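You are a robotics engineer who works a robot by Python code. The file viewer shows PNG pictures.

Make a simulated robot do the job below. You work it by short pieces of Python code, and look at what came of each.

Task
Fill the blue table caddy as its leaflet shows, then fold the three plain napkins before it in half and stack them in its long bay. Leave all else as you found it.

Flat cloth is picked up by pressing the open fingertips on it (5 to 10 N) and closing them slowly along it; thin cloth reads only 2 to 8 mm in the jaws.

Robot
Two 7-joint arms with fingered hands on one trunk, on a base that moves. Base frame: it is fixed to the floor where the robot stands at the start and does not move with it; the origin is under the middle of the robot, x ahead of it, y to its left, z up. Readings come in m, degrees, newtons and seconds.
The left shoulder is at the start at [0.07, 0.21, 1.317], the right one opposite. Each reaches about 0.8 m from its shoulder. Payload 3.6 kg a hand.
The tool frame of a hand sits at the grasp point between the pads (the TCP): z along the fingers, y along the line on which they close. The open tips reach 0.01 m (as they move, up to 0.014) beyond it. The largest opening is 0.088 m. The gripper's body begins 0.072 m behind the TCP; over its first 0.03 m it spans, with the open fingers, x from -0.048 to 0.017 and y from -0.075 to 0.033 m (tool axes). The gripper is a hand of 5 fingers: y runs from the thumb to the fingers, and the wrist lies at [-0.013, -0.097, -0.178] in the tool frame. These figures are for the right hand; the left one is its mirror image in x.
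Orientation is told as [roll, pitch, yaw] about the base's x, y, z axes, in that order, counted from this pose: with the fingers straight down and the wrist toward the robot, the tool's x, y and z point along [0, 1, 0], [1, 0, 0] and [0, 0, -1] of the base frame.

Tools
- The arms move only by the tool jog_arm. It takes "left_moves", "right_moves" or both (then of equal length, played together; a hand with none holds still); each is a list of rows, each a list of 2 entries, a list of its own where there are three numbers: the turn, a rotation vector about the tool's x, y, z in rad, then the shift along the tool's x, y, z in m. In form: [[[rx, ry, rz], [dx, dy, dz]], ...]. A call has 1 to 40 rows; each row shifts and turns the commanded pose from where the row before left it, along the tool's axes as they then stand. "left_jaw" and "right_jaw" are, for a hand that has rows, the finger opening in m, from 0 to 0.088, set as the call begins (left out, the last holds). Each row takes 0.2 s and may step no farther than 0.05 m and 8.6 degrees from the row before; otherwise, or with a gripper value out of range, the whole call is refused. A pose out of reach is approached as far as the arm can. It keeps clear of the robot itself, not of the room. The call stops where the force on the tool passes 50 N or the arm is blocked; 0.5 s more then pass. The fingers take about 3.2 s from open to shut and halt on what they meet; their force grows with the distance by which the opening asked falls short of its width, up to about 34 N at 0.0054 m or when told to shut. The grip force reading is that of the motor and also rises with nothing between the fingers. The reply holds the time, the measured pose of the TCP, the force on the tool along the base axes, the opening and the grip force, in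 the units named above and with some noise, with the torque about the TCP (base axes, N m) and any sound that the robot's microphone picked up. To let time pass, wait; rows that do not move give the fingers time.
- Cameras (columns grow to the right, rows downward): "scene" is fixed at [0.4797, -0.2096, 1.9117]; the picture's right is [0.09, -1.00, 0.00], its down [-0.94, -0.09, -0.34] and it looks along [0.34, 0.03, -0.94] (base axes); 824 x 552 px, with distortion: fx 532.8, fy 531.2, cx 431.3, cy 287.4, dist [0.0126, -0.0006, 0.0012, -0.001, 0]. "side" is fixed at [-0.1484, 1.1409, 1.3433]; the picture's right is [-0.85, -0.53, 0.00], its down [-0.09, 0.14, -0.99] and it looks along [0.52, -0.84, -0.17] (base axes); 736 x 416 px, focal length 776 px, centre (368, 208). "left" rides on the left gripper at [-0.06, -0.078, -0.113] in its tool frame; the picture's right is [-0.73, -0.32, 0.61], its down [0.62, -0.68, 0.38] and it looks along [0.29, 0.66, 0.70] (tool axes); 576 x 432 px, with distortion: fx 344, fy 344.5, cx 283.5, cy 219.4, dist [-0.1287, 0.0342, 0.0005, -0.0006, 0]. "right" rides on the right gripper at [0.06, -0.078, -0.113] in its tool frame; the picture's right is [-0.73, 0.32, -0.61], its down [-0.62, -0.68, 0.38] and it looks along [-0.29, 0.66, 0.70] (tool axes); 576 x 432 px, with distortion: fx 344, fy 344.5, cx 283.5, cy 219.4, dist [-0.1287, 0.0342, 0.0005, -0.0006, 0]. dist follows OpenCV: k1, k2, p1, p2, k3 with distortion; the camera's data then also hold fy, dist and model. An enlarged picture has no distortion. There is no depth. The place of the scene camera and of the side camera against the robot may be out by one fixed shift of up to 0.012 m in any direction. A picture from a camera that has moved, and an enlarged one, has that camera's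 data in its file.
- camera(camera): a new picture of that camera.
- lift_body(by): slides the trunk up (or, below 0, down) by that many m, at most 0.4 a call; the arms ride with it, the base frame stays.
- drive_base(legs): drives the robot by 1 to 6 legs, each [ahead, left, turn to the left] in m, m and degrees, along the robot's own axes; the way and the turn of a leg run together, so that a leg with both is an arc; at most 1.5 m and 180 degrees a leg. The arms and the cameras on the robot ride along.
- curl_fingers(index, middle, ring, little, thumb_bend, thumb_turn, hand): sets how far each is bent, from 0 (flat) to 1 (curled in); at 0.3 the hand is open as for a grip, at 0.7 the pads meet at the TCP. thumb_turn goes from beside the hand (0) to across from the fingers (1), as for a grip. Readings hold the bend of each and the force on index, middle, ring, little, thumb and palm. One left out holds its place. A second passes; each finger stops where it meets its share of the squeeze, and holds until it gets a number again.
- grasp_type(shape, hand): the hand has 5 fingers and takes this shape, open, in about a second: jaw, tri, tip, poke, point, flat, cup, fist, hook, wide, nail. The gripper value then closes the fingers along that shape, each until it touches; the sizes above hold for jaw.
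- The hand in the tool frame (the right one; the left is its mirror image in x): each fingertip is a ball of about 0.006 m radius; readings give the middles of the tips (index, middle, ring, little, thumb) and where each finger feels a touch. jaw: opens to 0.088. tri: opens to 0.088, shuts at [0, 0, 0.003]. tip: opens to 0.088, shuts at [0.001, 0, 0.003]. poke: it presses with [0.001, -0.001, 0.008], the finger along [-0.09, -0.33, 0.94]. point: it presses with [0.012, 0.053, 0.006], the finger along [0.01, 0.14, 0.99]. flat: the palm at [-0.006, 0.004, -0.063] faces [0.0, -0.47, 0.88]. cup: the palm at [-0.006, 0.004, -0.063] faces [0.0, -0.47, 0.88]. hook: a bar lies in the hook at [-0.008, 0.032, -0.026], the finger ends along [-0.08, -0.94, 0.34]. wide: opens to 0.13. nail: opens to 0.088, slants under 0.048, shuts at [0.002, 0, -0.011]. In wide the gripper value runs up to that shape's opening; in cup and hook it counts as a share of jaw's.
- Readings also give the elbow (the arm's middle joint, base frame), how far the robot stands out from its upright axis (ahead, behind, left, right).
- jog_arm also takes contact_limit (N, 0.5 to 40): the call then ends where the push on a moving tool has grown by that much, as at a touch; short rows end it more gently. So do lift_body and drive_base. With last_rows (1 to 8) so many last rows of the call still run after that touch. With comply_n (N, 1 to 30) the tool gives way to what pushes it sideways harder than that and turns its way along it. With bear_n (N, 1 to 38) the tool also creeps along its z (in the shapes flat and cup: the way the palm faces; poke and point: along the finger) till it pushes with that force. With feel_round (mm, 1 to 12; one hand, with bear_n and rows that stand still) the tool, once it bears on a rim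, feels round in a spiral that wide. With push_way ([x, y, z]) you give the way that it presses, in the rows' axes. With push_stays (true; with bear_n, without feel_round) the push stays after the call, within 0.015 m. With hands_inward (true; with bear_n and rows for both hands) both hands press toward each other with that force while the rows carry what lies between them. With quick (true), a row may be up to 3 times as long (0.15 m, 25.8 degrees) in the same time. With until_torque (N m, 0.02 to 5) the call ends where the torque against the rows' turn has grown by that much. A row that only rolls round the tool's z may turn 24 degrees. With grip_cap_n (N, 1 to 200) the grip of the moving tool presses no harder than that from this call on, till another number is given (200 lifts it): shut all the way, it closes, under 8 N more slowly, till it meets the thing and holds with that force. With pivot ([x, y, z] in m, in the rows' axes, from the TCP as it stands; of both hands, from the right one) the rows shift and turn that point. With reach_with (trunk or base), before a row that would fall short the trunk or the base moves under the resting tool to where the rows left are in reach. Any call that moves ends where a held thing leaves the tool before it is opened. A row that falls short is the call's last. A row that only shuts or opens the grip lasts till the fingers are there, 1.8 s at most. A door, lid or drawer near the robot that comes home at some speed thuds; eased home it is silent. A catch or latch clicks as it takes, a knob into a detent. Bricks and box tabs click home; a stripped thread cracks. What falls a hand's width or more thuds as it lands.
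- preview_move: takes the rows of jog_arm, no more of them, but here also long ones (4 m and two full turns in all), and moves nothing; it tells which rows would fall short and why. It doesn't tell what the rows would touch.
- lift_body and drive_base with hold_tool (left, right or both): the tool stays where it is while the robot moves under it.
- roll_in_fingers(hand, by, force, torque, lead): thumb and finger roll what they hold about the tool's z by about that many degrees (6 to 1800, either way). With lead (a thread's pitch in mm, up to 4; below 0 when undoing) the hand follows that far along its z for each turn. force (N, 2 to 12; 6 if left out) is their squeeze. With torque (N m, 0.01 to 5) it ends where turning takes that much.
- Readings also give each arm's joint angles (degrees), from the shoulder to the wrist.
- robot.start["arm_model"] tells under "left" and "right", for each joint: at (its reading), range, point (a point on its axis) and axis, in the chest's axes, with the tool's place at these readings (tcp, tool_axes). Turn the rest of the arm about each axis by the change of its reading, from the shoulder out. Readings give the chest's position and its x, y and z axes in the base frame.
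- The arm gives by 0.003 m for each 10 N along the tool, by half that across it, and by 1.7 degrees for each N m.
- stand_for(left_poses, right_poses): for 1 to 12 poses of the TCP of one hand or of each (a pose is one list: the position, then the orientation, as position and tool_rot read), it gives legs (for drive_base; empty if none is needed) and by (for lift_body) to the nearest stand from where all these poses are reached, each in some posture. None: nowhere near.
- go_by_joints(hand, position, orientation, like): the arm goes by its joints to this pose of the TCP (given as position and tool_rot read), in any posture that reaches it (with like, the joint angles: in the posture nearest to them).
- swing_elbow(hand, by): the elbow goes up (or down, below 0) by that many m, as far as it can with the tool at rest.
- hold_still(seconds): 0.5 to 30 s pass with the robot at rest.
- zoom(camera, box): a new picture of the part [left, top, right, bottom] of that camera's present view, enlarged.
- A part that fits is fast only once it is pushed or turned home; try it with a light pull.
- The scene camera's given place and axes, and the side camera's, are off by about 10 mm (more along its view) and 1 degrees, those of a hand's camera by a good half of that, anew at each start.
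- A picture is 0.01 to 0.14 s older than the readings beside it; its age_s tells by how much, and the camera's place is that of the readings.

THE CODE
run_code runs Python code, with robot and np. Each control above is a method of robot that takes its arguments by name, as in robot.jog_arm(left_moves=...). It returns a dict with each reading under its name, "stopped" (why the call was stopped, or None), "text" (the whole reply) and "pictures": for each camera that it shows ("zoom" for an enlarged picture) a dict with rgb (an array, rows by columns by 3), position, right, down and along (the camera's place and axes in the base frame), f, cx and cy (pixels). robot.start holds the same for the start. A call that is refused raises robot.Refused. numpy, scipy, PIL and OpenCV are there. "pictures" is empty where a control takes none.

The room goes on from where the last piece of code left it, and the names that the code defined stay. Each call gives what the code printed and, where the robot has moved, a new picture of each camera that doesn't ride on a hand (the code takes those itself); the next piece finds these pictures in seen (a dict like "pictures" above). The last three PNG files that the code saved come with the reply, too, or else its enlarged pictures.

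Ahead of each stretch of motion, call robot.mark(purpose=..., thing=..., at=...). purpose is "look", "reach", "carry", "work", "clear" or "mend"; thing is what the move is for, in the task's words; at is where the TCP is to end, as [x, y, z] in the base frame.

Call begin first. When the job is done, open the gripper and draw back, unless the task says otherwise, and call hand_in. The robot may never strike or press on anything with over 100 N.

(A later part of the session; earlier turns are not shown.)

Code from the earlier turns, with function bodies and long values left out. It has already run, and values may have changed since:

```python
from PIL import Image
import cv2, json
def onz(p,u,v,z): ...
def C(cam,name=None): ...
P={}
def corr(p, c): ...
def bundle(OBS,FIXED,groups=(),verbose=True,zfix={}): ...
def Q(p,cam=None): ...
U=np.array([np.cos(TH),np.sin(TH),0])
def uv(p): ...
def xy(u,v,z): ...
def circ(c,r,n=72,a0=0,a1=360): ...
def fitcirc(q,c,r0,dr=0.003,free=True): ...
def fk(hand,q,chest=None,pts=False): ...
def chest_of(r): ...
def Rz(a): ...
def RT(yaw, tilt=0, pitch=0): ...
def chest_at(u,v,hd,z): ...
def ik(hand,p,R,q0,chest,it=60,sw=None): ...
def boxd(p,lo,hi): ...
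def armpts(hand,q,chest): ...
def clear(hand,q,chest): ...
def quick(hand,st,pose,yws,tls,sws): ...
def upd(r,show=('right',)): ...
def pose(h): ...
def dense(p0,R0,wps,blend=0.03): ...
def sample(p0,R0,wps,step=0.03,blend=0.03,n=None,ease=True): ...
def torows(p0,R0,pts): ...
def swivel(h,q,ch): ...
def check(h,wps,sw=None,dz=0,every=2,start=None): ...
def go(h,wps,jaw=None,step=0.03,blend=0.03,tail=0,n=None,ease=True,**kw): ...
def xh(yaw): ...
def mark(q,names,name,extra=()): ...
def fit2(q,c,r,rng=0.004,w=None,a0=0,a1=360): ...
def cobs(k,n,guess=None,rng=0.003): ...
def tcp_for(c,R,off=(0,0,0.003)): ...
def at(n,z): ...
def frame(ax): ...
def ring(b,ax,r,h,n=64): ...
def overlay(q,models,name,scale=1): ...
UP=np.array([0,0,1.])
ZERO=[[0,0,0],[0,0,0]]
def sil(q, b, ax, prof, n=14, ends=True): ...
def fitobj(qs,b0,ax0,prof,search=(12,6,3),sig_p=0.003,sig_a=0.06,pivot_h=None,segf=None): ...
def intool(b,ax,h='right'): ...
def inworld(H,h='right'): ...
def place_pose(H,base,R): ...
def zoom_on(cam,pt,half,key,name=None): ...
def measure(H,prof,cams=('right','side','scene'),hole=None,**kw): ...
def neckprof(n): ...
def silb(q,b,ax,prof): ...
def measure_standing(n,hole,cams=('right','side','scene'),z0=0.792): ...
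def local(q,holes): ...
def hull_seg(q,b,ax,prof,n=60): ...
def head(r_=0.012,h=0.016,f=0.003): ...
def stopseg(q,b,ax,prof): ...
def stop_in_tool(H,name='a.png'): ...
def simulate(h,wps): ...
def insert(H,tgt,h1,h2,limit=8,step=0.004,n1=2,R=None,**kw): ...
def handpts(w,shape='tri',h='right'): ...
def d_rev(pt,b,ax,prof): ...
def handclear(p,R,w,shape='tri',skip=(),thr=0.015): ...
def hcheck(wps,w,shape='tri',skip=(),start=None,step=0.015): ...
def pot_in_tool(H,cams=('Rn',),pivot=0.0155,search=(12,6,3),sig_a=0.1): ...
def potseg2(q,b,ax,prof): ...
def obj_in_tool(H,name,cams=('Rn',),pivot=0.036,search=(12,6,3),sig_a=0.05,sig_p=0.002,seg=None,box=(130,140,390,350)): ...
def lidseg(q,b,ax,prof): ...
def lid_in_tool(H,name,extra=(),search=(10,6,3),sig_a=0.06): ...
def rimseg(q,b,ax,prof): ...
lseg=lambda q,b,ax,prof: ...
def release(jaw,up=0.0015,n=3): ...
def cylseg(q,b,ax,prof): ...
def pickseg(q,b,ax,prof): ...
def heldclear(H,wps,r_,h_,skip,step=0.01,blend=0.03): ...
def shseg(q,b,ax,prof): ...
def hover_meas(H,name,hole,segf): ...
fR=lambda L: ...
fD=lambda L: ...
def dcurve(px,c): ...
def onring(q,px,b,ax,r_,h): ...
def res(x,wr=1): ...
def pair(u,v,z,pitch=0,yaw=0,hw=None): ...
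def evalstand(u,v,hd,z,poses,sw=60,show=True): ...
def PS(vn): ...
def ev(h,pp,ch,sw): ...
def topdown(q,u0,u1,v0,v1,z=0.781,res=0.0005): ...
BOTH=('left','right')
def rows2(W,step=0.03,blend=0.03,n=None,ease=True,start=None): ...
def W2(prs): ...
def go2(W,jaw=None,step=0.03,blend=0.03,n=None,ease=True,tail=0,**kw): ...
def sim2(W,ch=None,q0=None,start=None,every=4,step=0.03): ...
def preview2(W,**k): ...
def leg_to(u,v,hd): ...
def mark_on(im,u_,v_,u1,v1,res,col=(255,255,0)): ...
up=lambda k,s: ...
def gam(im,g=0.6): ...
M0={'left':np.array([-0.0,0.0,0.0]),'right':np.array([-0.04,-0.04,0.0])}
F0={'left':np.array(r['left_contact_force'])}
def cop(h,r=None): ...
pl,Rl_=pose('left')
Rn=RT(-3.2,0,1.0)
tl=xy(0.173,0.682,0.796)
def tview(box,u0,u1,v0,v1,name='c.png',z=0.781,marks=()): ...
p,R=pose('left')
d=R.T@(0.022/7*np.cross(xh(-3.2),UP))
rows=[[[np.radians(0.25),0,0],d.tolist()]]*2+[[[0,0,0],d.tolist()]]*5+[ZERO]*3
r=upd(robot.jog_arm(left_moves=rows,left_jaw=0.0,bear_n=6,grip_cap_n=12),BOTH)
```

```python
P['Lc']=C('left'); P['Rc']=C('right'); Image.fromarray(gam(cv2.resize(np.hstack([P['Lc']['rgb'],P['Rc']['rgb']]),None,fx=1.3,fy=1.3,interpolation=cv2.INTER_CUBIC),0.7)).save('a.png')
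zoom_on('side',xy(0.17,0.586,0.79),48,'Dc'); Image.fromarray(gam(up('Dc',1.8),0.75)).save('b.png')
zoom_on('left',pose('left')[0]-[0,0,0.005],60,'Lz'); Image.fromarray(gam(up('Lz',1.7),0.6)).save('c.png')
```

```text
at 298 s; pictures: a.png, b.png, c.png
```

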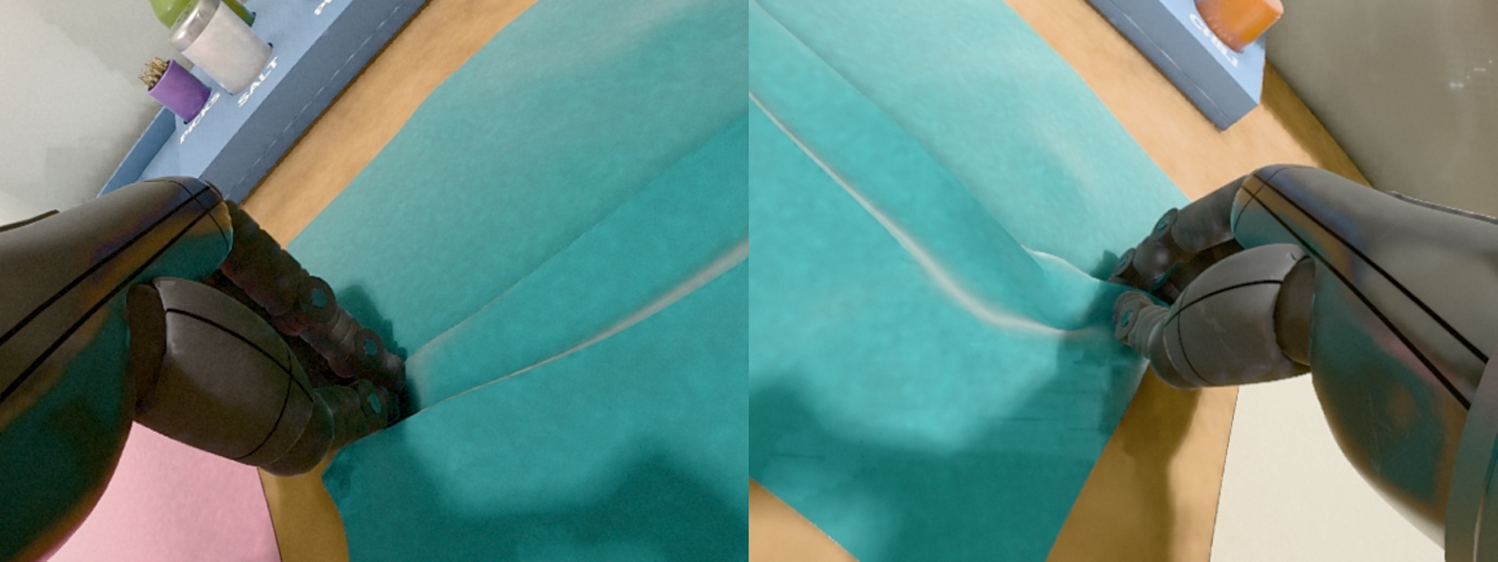

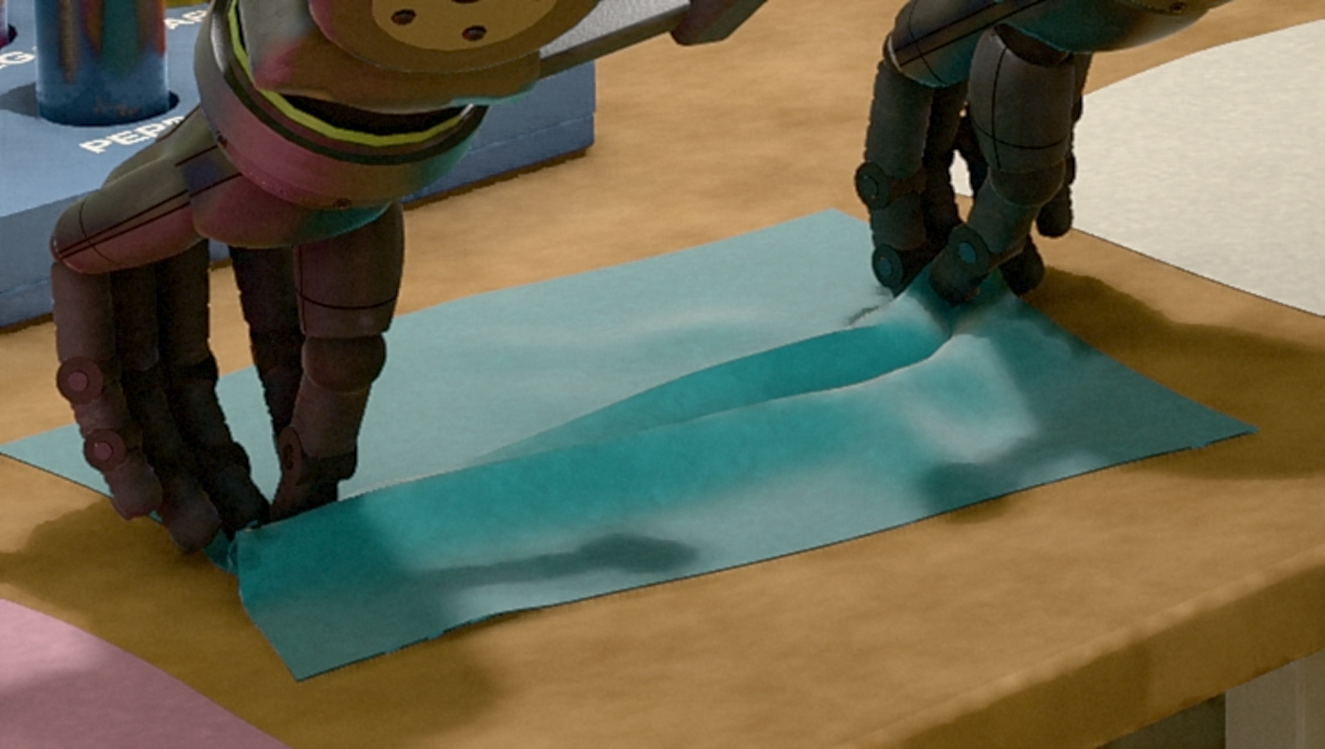

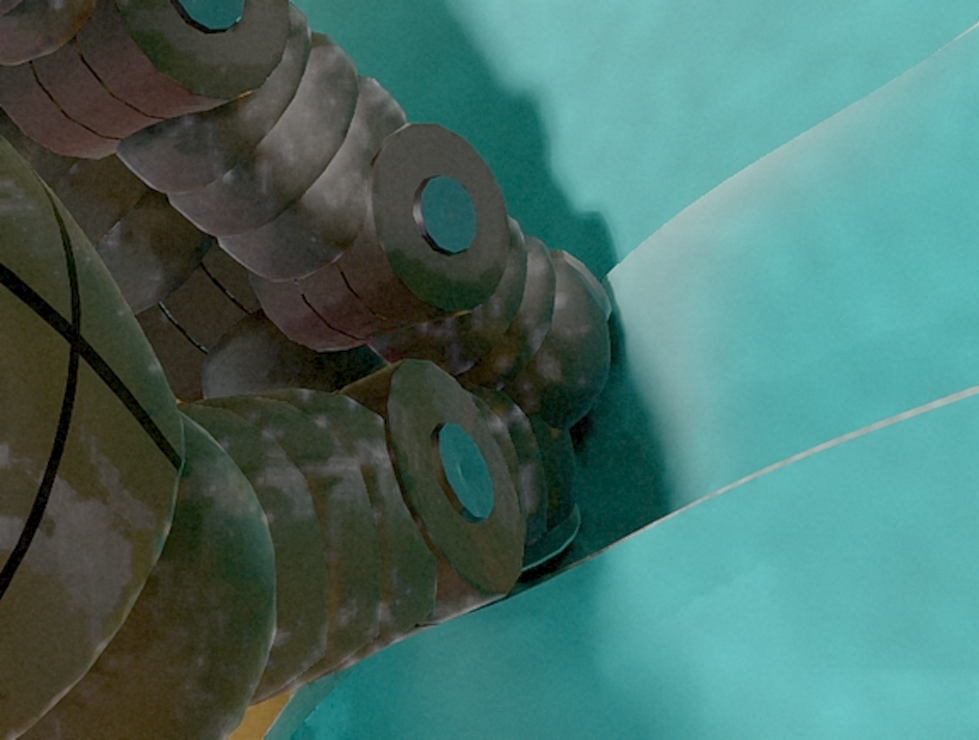

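```python
q=Q('Dc'); f=lambda x,y:((x+0.5)/1.8-0.5,(y+0.5)/1.8-0.5)
NL=onz(q,*f(299,680),0.7815); ft=onz(q,*f(243,600),0.783); NR=onz(q,*f(1257,430),0.7815); FL=onz(q,*f(1,456),0.7815); FR=onz(q,*f(835,209),0.7815)
print('NL',uv(NL),'foot',uv(ft),np.linalg.norm(ft-NL),'NR',uv(NR),'FL',uv(FL),'FR',uv(FR))
for z in (0.79,0.795,0.80,0.805): a=onz(q,*f(238,532),z); print(z,uv(a),np.linalg.norm(a-ft))
# crest lines: intersect side-view rays with the scene-view crest
qs=Q('St')
zoom_on('side',xy(0.16,0.70,0.79),14,'Dz'); Image.fromarray(gam(up('Dz',1.8),0.7)).save('a.png')
zoom_on('side',xy(0.09,0.58,0.785),22,'Dz2'); Image.fromarray(gam(up('Dz2',1.8),0.7)).save('b.png')
P['Sz']=robot.zoom(camera='scene',box=[236,250,366,337])['pictures']['zoom']
g=P['Sz']['rgb'].astype(float); g=np.clip((g-[0,40,40])*[3,3.0,3.0],0,255).astype(np.uint8); Image.fromarray(cv2.resize(g,None,fx=1.5,fy=1.5,interpolation=cv2.INTER_CUBIC)).save('c.png')
```

```text
NL [0.1194 0.7296 0.7815] foot [0.1628 0.7136 0.783 ] 0.046351544051027926 NR [0.0656 0.486  0.7815] FL [0.2831 0.6984 0.7815] FR [0.2676 0.449  0.7815]
0.79 [0.1827 0.7007 0.79  ] 0.02468599412671484
0.795 [0.1724 0.7077 0.795 ] 0.01640552267038146
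0.8 [0.1621 0.7148 0.8   ] 0.01706036517808119
0.805 [0.1517 0.7218 0.805 ] 0.025983513307238786
at 298 s; pictures: a.png, b.png, c.png
```

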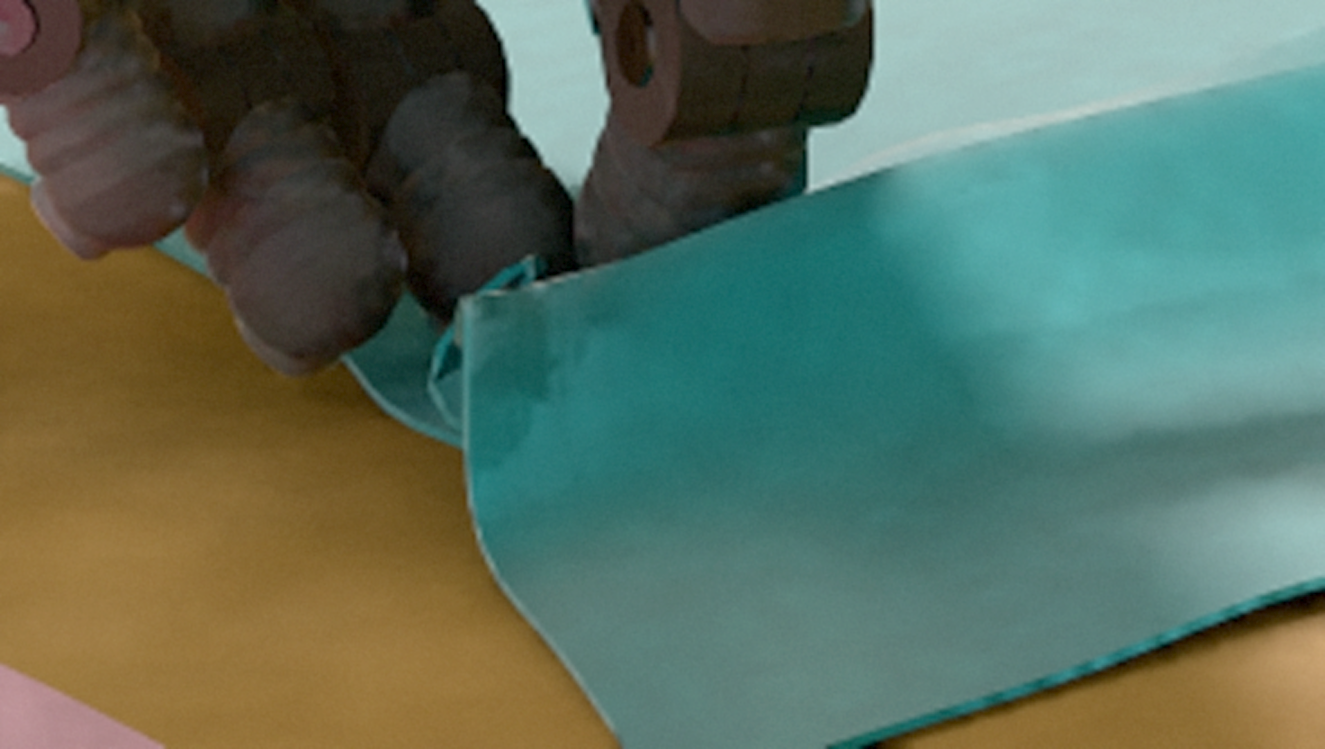

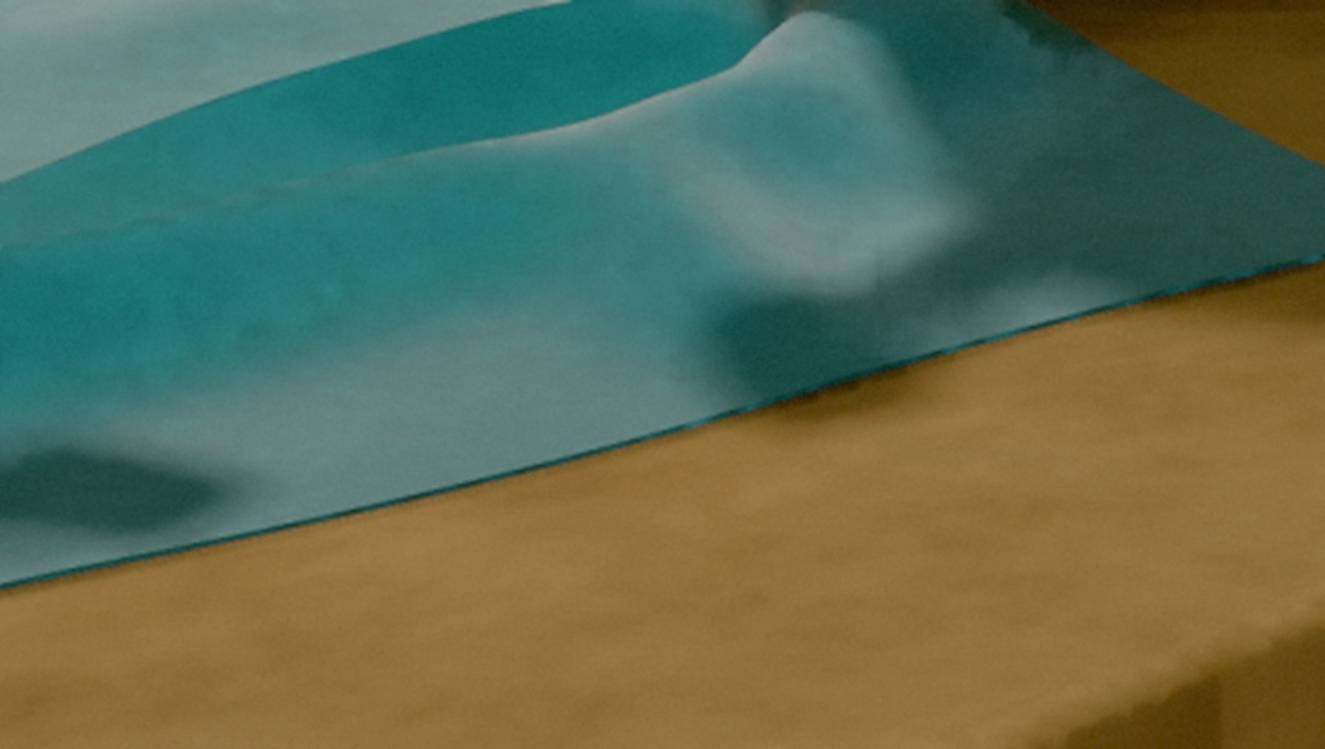

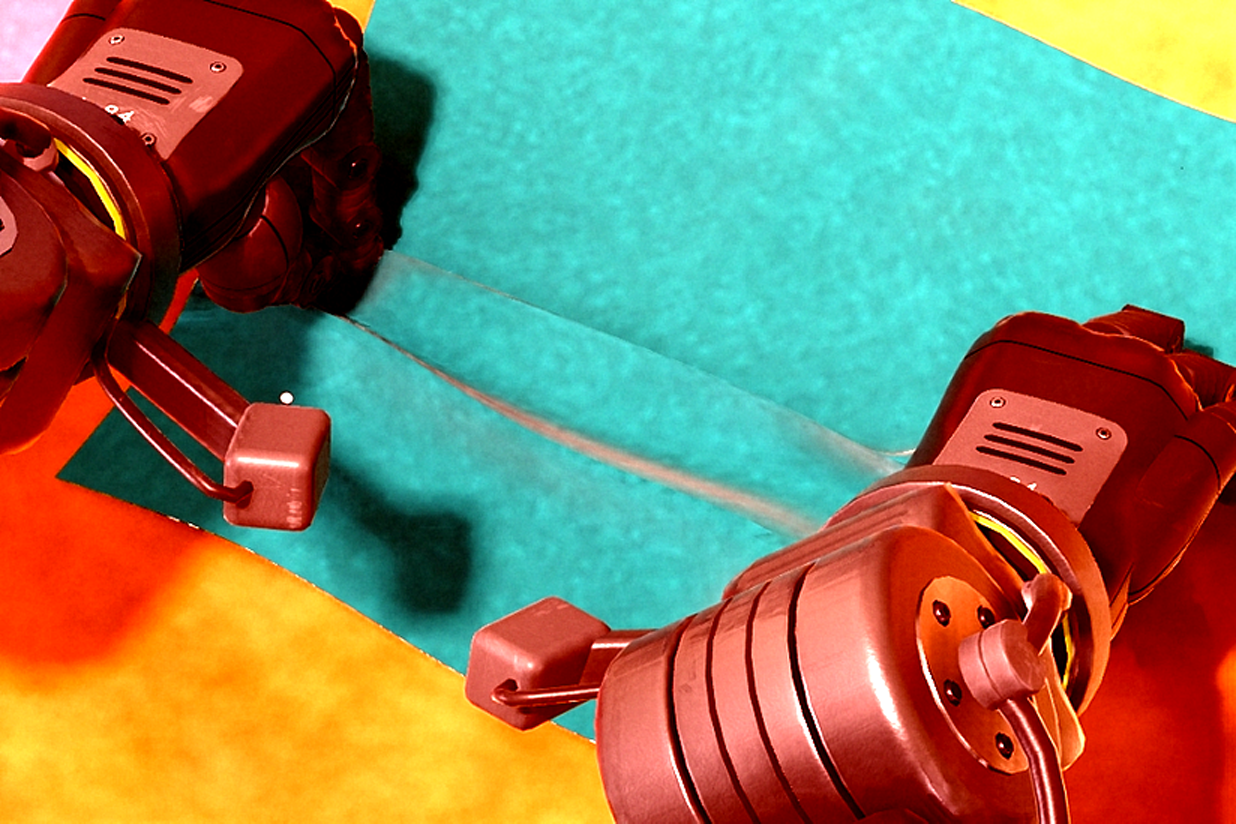

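```python
def at_tip(u,v,z,R,off): return xy(u,v,z)-R@np.array(off)
fo=(0.002,0.026,0.009)
Ra=RT(-6,0,-3); Rb_=RT(0,0,-3); Rc_=RT(4,0,-3)
pl,Rl_=pose('left')
w_a=[(pl+[0,0,0.03],Rl_),(at_tip(0.133,0.688,0.81,Ra,fo),Ra),(at_tip(0.131,0.688,0.787,Ra,fo),Ra)]
w_b=[(at_tip(0.131,0.688,0.781,Ra,fo),Ra),(at_tip(0.099,0.679,0.781,Rb_,fo),Rb_),(at_tip(0.069,0.665,0.781,Rc_,fo),Rc_)]
check('left',w_a+w_b,every=1)
```

```text
0 [0.193 0.681 0.798] e0.000 [  70.   29. -122.  100.   15.  -60.  110.] sw105 {'shelf': (0.28, 'wrist'), 'wall': (0.378, 'flange')}
1 [0.191 0.681 0.815] e0.000 [  72.   30. -122.  104.   16.  -62.  109.] sw105 {'shelf': (0.275, 'wrist'), 'wall': (0.38, 'flange')}
2 [0.17  0.683 0.82 ] e0.000 [  72.   32. -122.  108.   16.  -64.  109.] sw104 {'shelf': (0.288, 'wrist'), 'wall': (0.399, 'flange')}
3 [0.144 0.685 0.82 ] e0.000 [  71.   33. -123.  113.   15.  -66.  110.] sw103 {'shelf': (0.307, 'wrist'), 'wall': (0.423, 'flange')}
4 [0.118 0.688 0.82 ] e0.000 [  70.   34. -124.  117.   13.  -69.  111.] sw102 {'shelf': (0.326, 'wrist'), 'wall': (0.435, 'elbow')}
5 [0.106 0.689 0.804] e0.000 [  68.   33. -125.  115.   11.  -69.  112.] sw102 {'shelf': (0.339, 'wrist'), 'wall': (0.439, 'elbow')}
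6 [0.092 0.684 0.791] e0.000 [  65.   32. -125.  115.    9.  -72.  115.] sw99 {'shelf': (0.351, 'wrist'), 'wall': (0.442, 'elbow')}
7 [0.067 0.674 0.791] e0.000 [  61.   29. -124.  117.    9.  -79.  120.] sw93 {'shelf': (0.365, 'wrist'), 'wall': (0.445, 'elbow')}
8 [0.051 0.665 0.791] e0.010 [  66.   23. -131.  117.   12.  -81.  130.] sw98 {'shelf': (0.373, 'fore'), 'wall': (0.426, 'elbow')}
9 [0.044 0.661 0.791] e0.005 [  72.   15. -140.  118.   17.  -81.  141.] sw108 {'shelf': (0.353, 'fore'), 'wall': (0.404, 'elbow')}
every row is in reach
left fingertips at the last pose, as now bent (base frame): [[0.722, 0.187, 0.788], [0.725, 0.202, 0.787], [0.726, 0.215, 0.789], [0.73, 0.228, 0.799], [0.718, 0.194, 0.788]]
at 298 s; pictures: scene, side
```

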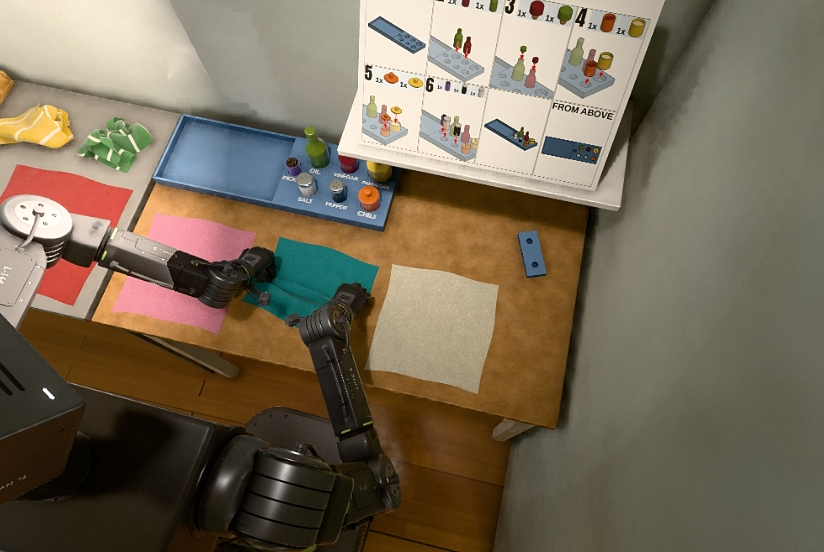

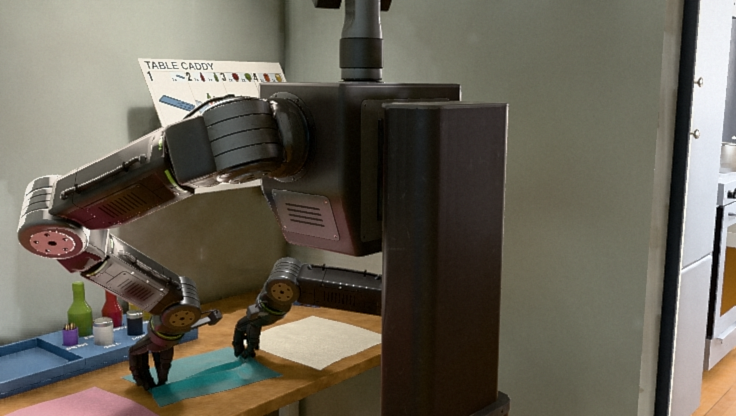

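```python
Ra=RT(-20,0,-3); Rb_=RT(-14,0,-3); Rc_=RT(-9,0,-3)
w_a=[(pl+[0,0,0.028],Rl_),(at_tip(0.135,0.690,0.808,Ra,fo),Ra),(at_tip(0.131,0.690,0.786,Ra,fo),Ra)]
w_b=[(at_tip(0.131,0.690,0.781,Ra,fo),Ra),(at_tip(0.099,0.681,0.781,Rb_,fo),Rb_),(at_tip(0.069,0.667,0.781,Rc_,fo),Rc_)]
print(simulate('left',w_a+w_b))
robot.mark(purpose='mend',thing='teal napkin',at=w_a[-1][0].tolist())
r=go('left',w_a,jaw=0.04,step=0.016,blend=0.015,tail=1); r=upd(r,BOTH); print(r['left_fingertips'],r['right_fingertips'])
M0['left']=np.array(r['left_moment']); F0['left']=np.array(r['left_contact_force'])
zoom_on('side',xy(0.17,0.62,0.79),48,'Dc'); Image.fromarray(gam(up('Dc',1.6),0.75)).save('b.png')
tview([200,225,420,372],0.0,0.32,0.42,0.76)
```

```text
(np.float64(0.277), np.float64(92.38882049019324), np.float64(1.2224143725162346e-05), array([  60.,   31., -126.,  120.,    4.,  -77.,  114.]))
left uvz [0.1069 0.6975 0.7946] rot [0.4, 2.8, -27.5] F [0.4, 0.3, -0.3] w 0.039 g 0.1 q [67.2, 38.3, -125.5, 114.8, 5.5, -57.5, 100.4] elbow [0.037 0.974 1.151]
["left joints allow a turn about the tool's z of: [340.0, -30.0]"]
  err mm [ 0.5  0.7 -1.7] deg 0.5 sw 105 shelf (np.float64(0.353), 'wrist') chest z 1.265
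left uvz [0.1069 0.6975 0.7946] rot [0.4, 2.8, -27.5] F [0.4, 0.3, -0.3] w 0.039 g 0.1 q [67.2, 38.3, -125.5, 114.8, 5.5, -57.5, 100.4] elbow [0.037 0.974 1.151]
right uvz [0.1557 0.4887 0.7904] rot [-0.1, 0.0, -11.0] F [0.4, 0.0, 1.3] w 0.0165 g 33.9 q [-0.6, 14.3, -32.4, 105.0, -10.9, -66.9, 39.4] elbow [-0.193  0.328  0.964]
["left joints allow a turn about the tool's z of: [340.0, -30.0]"]
[[-0.0049, 0.0262, 0.0032], [0.0098, 0.0255, 0.0027], [0.0238, 0.0258, 0.0001], [0.0357, 0.0276, -0.0096], [0.0006, -0.0276, 0.0033]] [[0.0077, 0.0223, 0.0032], [-0.0098, 0.0247, 0.0034], [-0.023, 0.0194, 0.0], [-0.0361, 0.0219, -0.0098], [0.0025, 0.0148, -0.0069]]
at 300 s; pictures: scene, side, b.png, c.png
```

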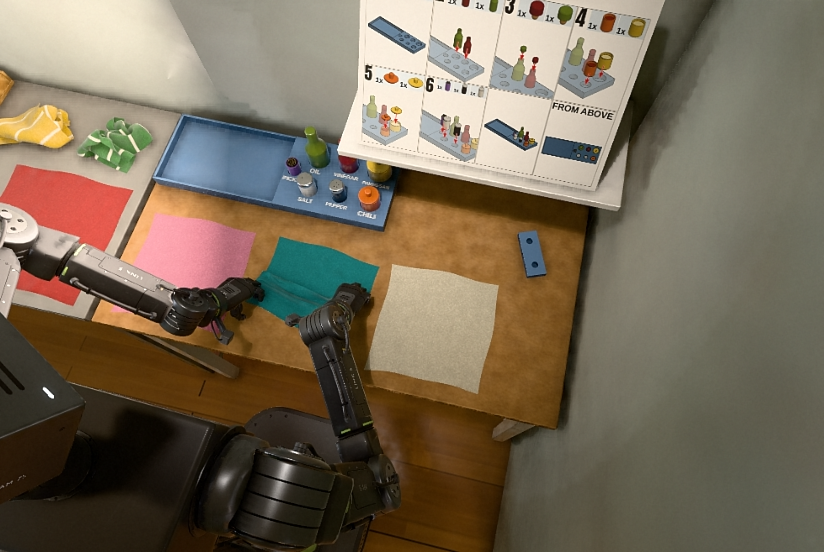

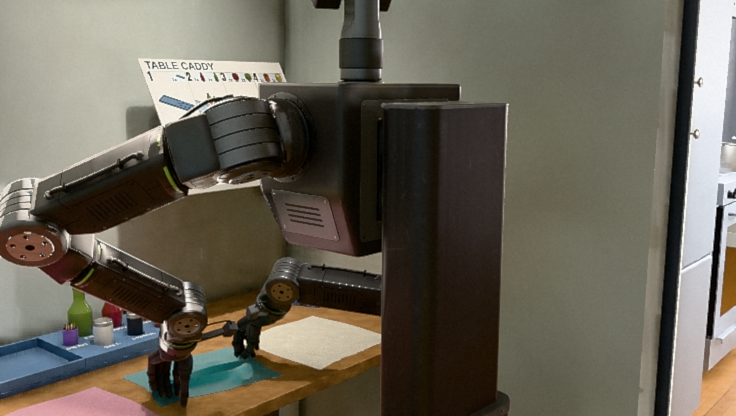

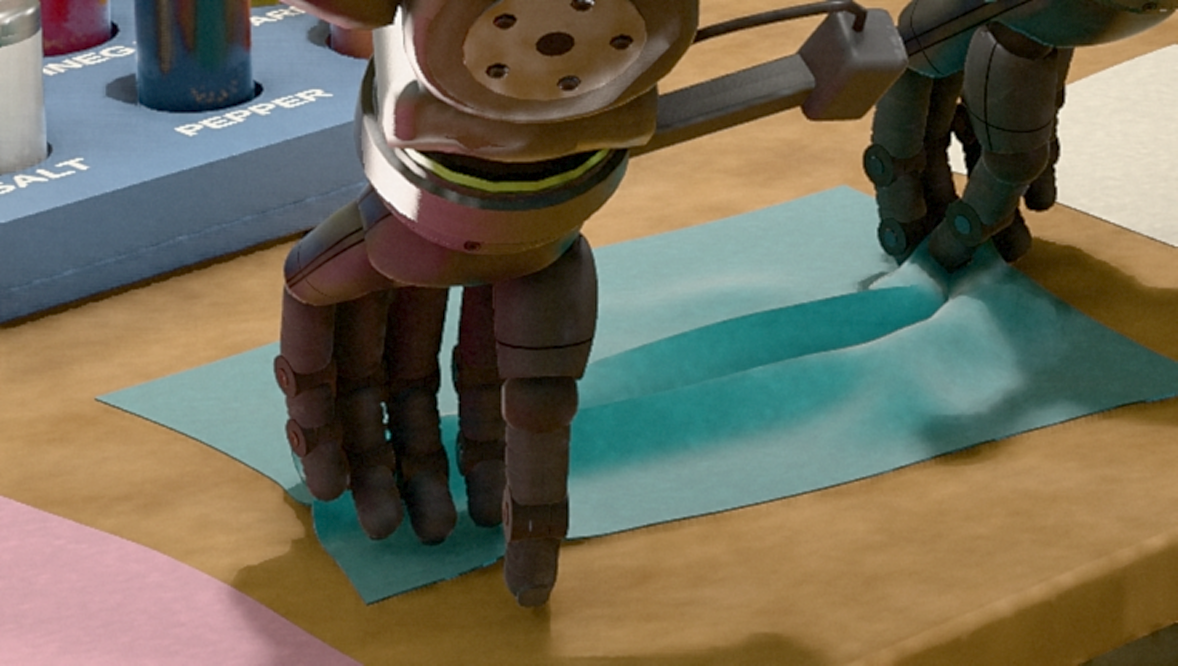

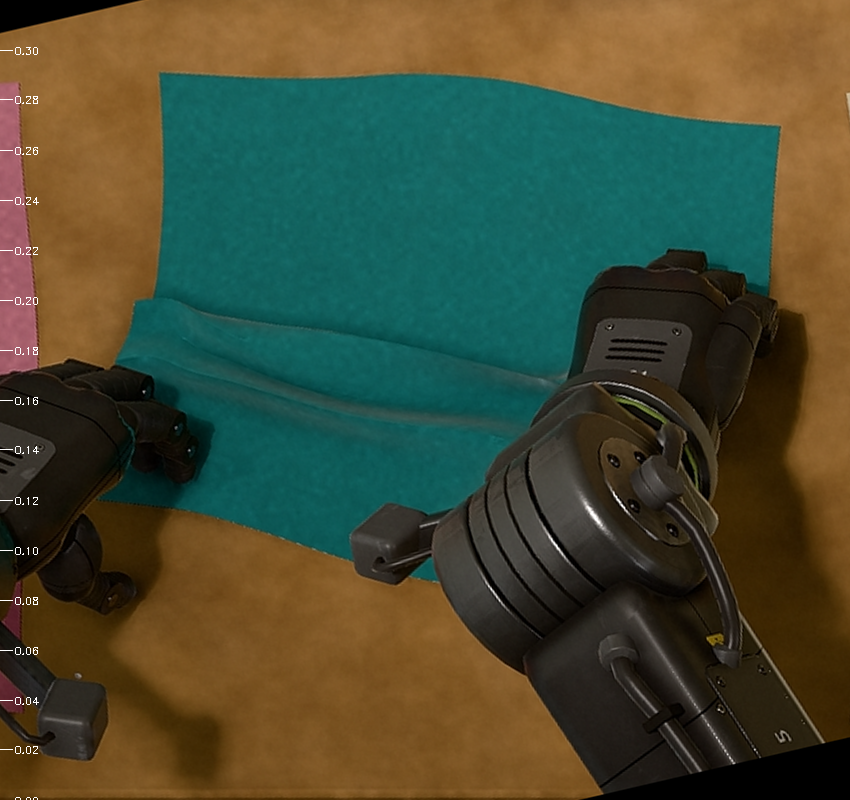

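```python
p,R=pose('left')
lv=lambda w:(np.r_[w[0][:2],p[2]],w[1])
rows=[ZERO]*3+torows(p,R,sample(p,R,[lv(w) for w in w_b[1:]],n=10))
robot.mark(purpose='mend',thing='teal napkin',at=w_b[-1][0].tolist())
r=upd(robot.jog_arm(left_moves=rows,bear_n=4),BOTH); print(r['left_fingertips'],r['right_fingertips'])
zoom_on('side',xy(0.15,0.62,0.79),52,'Dc'); Image.fromarray(gam(up('Dc',1.6),0.75)).save('b.png')
tview([200,225,420,372],0.0,0.32,0.42,0.76)
```

```text
left uvz [0.0433 0.669  0.792 ] rot [-0.3, 2.8, -17.0] F [1.6, -0.2, 1.0] w 0.0395 g 0.1 q [56.2, 33.6, -121.2, 120.4, 1.3, -77.1, 109.6] elbow [0.023 0.952 1.103]
right uvz [0.1556 0.4886 0.7904] rot [-0.1, 0.0, -11.0] F [0.5, 0.5, 1.3] w 0.0165 g 33.9 q [-0.6, 14.3, -32.4, 105.0, -10.9, -66.9, 39.4] elbow [-0.193  0.328  0.964]
["left joints allow a turn about the tool's z of: [220.0, 0.0]"]
[[-0.0049, 0.0262, 0.0032], [0.0094, 0.0268, 0.0025], [0.0238, 0.0258, 0.0001], [0.0357, 0.0276, -0.0096], [0.0006, -0.0276, 0.0033]] [[0.0077, 0.0223, 0.0032], [-0.0098, 0.0247, 0.0034], [-0.023, 0.0194, 0.0], [-0.0361, 0.0219, -0.0098], [0.0025, 0.0148, -0.0069]]
at 304 s; pictures: scene, side, b.png, c.png
```

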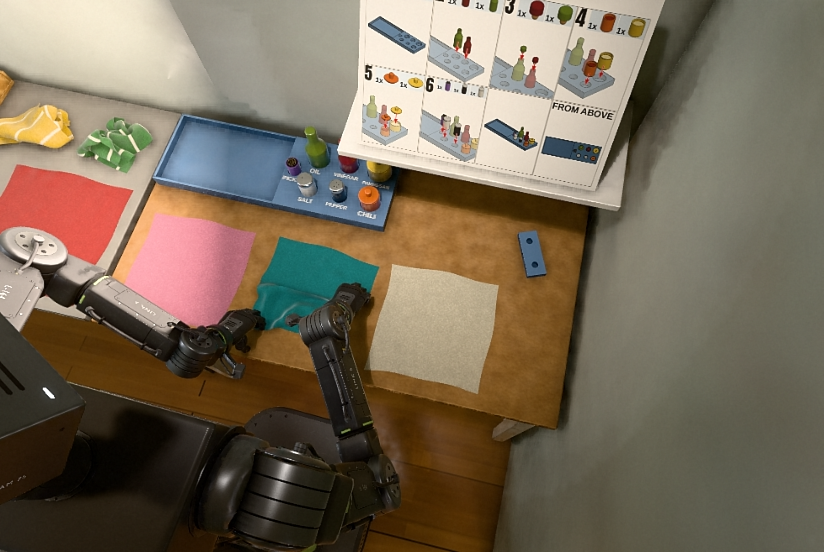

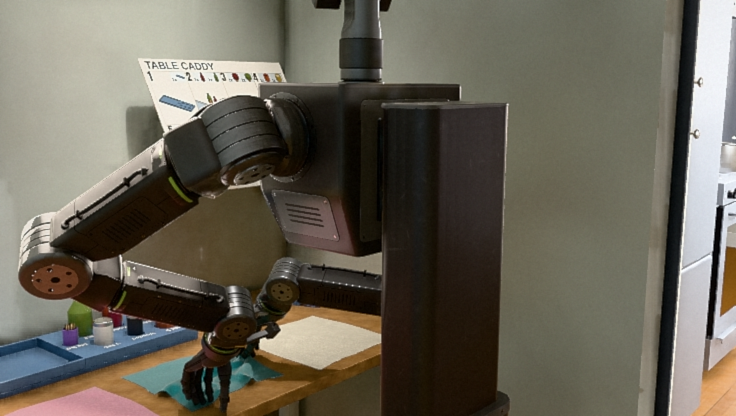

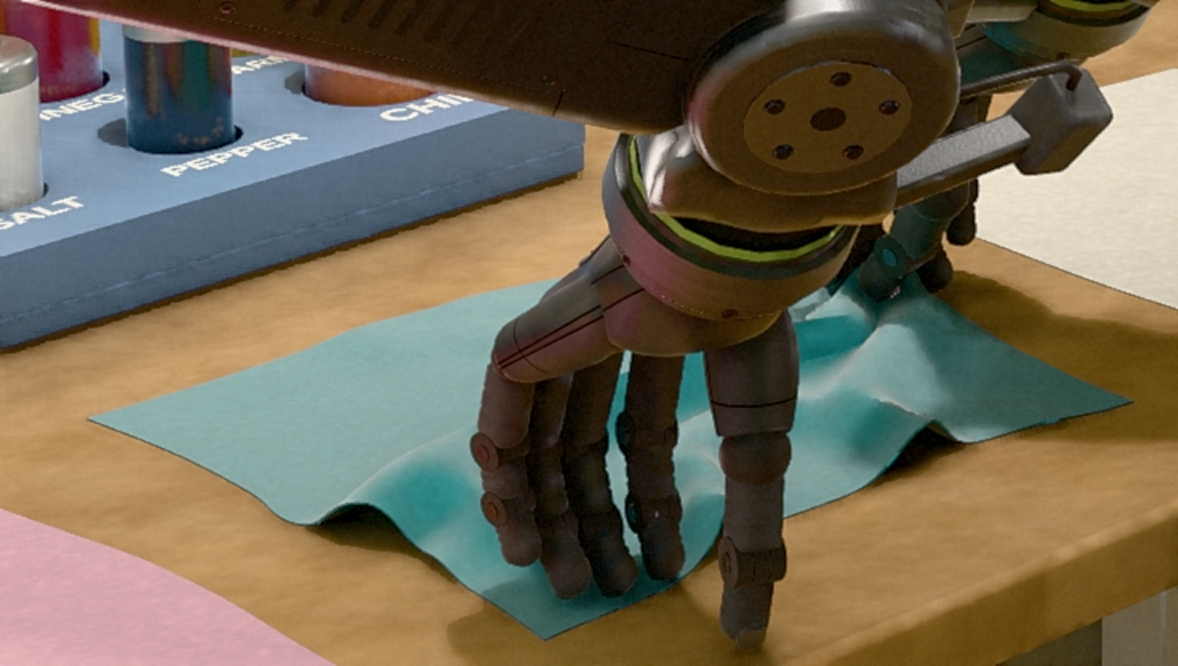

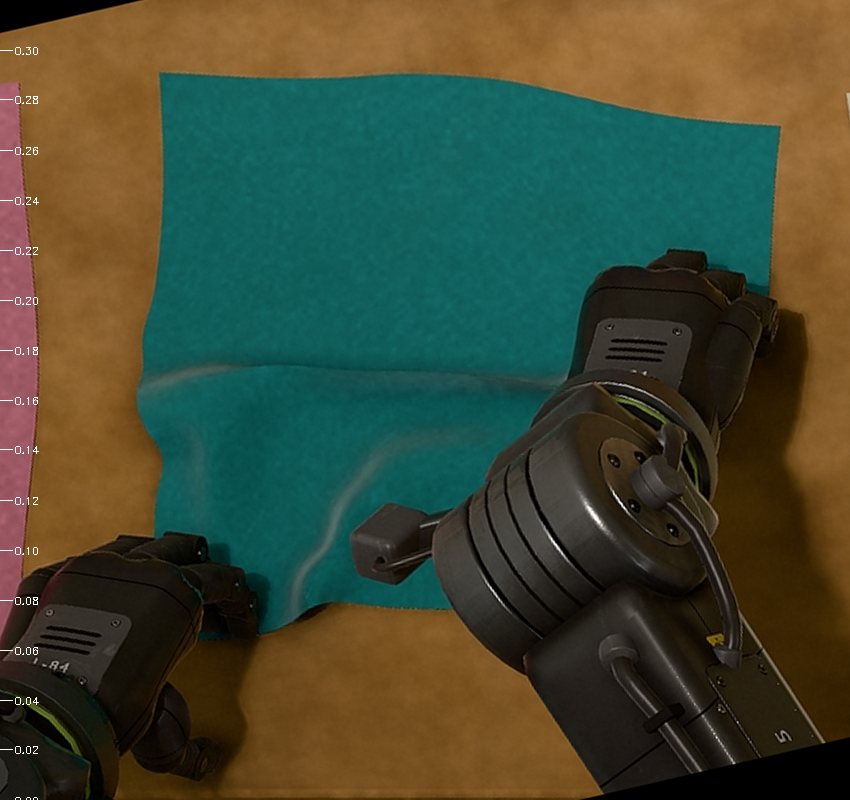

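```python
q=Q('Dc'); f=lambda x,y:((x+0.5)/1.6-0.5,(y+0.5)/1.6-0.5)
for n,px,z in [('FL',(90,420),.7815),('bump',(255,495),.783),('dip',(310,523),.7815),('NL',(545,638),.7815),('NR',(1133,401),.7815),('foot',(455,580),.7815)]: print(n,uv(onz(q,*f(*px),z)))
for z in (0.79,0.795,0.80): print(z,uv(onz(q,*f(355,503),z)))
p,R=pose('left'); Rd=RT(-16,0,-3)
w_c=[(np.r_[at_tip(0.050,0.692,0.781,Rd,fo)[:2],p[2]],Rd)]
check('left',w_c,every=1)
```

```text
FL [0.2881 0.6974 0.7815]
bump [0.2003 0.7008 0.783 ]
dip [0.1748 0.7004 0.7815]
NL [0.063  0.7053 0.7815]
NR [0.0661 0.4835 0.7815]
foot [0.112  0.6978 0.7815]
0.79 [0.16   0.6956 0.79  ]
0.795 [0.1499 0.7027 0.795 ]
0.8 [0.1398 0.7098 0.8   ]
0 [0.041 0.673 0.792] e0.000 [  57.   34. -122.  121.    1.  -76.  109.] sw88 {'shelf': (0.391, 'flange'), 'wall': (0.467, 'elbow')}
1 [0.034 0.683 0.792] e0.000 [  57.   36. -124.  122.   -1.  -74.  108.] sw91 {'shelf': (0.4, 'flange'), 'wall': (0.47, 'elbow')}
2 [0.028 0.693 0.792] e0.000 [  58.   38. -125.  123.   -3.  -73.  107.] sw93 {'shelf': (0.409, 'flange'), 'wall': (0.474, 'elbow')}
3 [0.025 0.697 0.792] e0.000 [  58.   39. -126.  124.   -4.  -72.  106.] sw94 {'shelf': (0.413, 'flange'), 'wall': (0.475, 'elbow')}
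every row is in reach
left fingertips at the last pose, as now bent (base frame): [[0.734, 0.216, 0.786], [0.74, 0.228, 0.786], [0.745, 0.241, 0.789], [0.753, 0.252, 0.799], [0.688, 0.242, 0.79]]
at 304 s; pictures: scene, side
```

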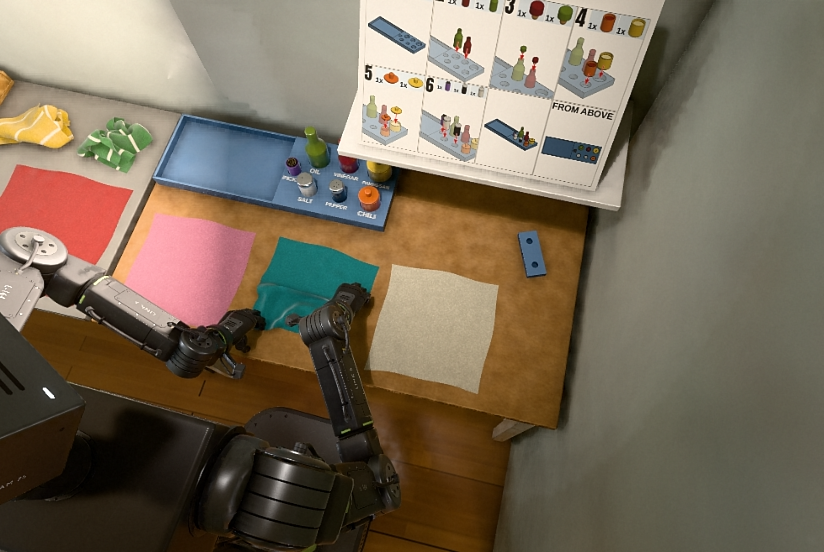

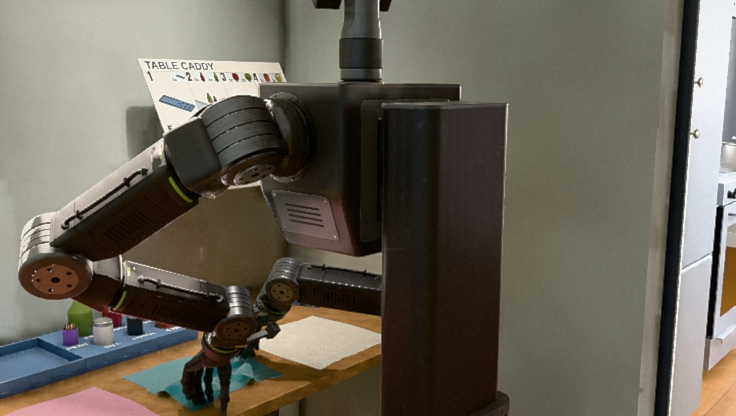

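```python
w_c=[(np.r_[at_tip(0.048,0.689,0.781,Rd,fo)[:2],p[2]],Rd)]
rows=[ZERO]+torows(p,R,sample(p,R,w_c,n=6))
robot.mark(purpose='mend',thing='teal napkin',at=w_c[-1][0].tolist())
r=upd(robot.jog_arm(left_moves=rows,bear_n=4),BOTH); print(r['left_fingertips'],r['right_fingertips'])
zoom_on('side',xy(0.15,0.62,0.79),52,'Dc'); Image.fromarray(gam(up('Dc',1.6),0.75)).save('b.png')
tview([200,225,420,372],0.0,0.32,0.42,0.76)
```

```text
left uvz [0.0228 0.6933 0.7917] rot [0.0, 3.0, -23.6] F [2.1, -2.8, 3.7] w 0.0395 g 0.1 q [56.8, 39.1, -125.4, 124.2, -4.2, -72.6, 106.1] elbow [0.01  0.978 1.113]
right uvz [0.1557 0.4885 0.7904] rot [-0.1, 0.0, -10.9] F [0.5, 0.9, 1.7] w 0.0165 g 34.1 q [-0.6, 14.3, -32.4, 105.0, -10.9, -66.9, 39.4] elbow [-0.193  0.328  0.964]
["left joints allow a turn about the tool's z of: [70.0, -10.0]"]
[[-0.0049, 0.0262, 0.0032], [0.0094, 0.0258, 0.0032], [0.0238, 0.0258, 0.0001], [0.0357, 0.0276, -0.0096], [0.0006, -0.0276, 0.0033]] [[0.0077, 0.0223, 0.0032], [-0.0098, 0.0247, 0.0034], [-0.023, 0.0194, 0.0], [-0.0361, 0.0219, -0.0098], [0.0025, 0.0148, -0.0069]]
at 306 s; pictures: scene, side, b.png, c.png
```

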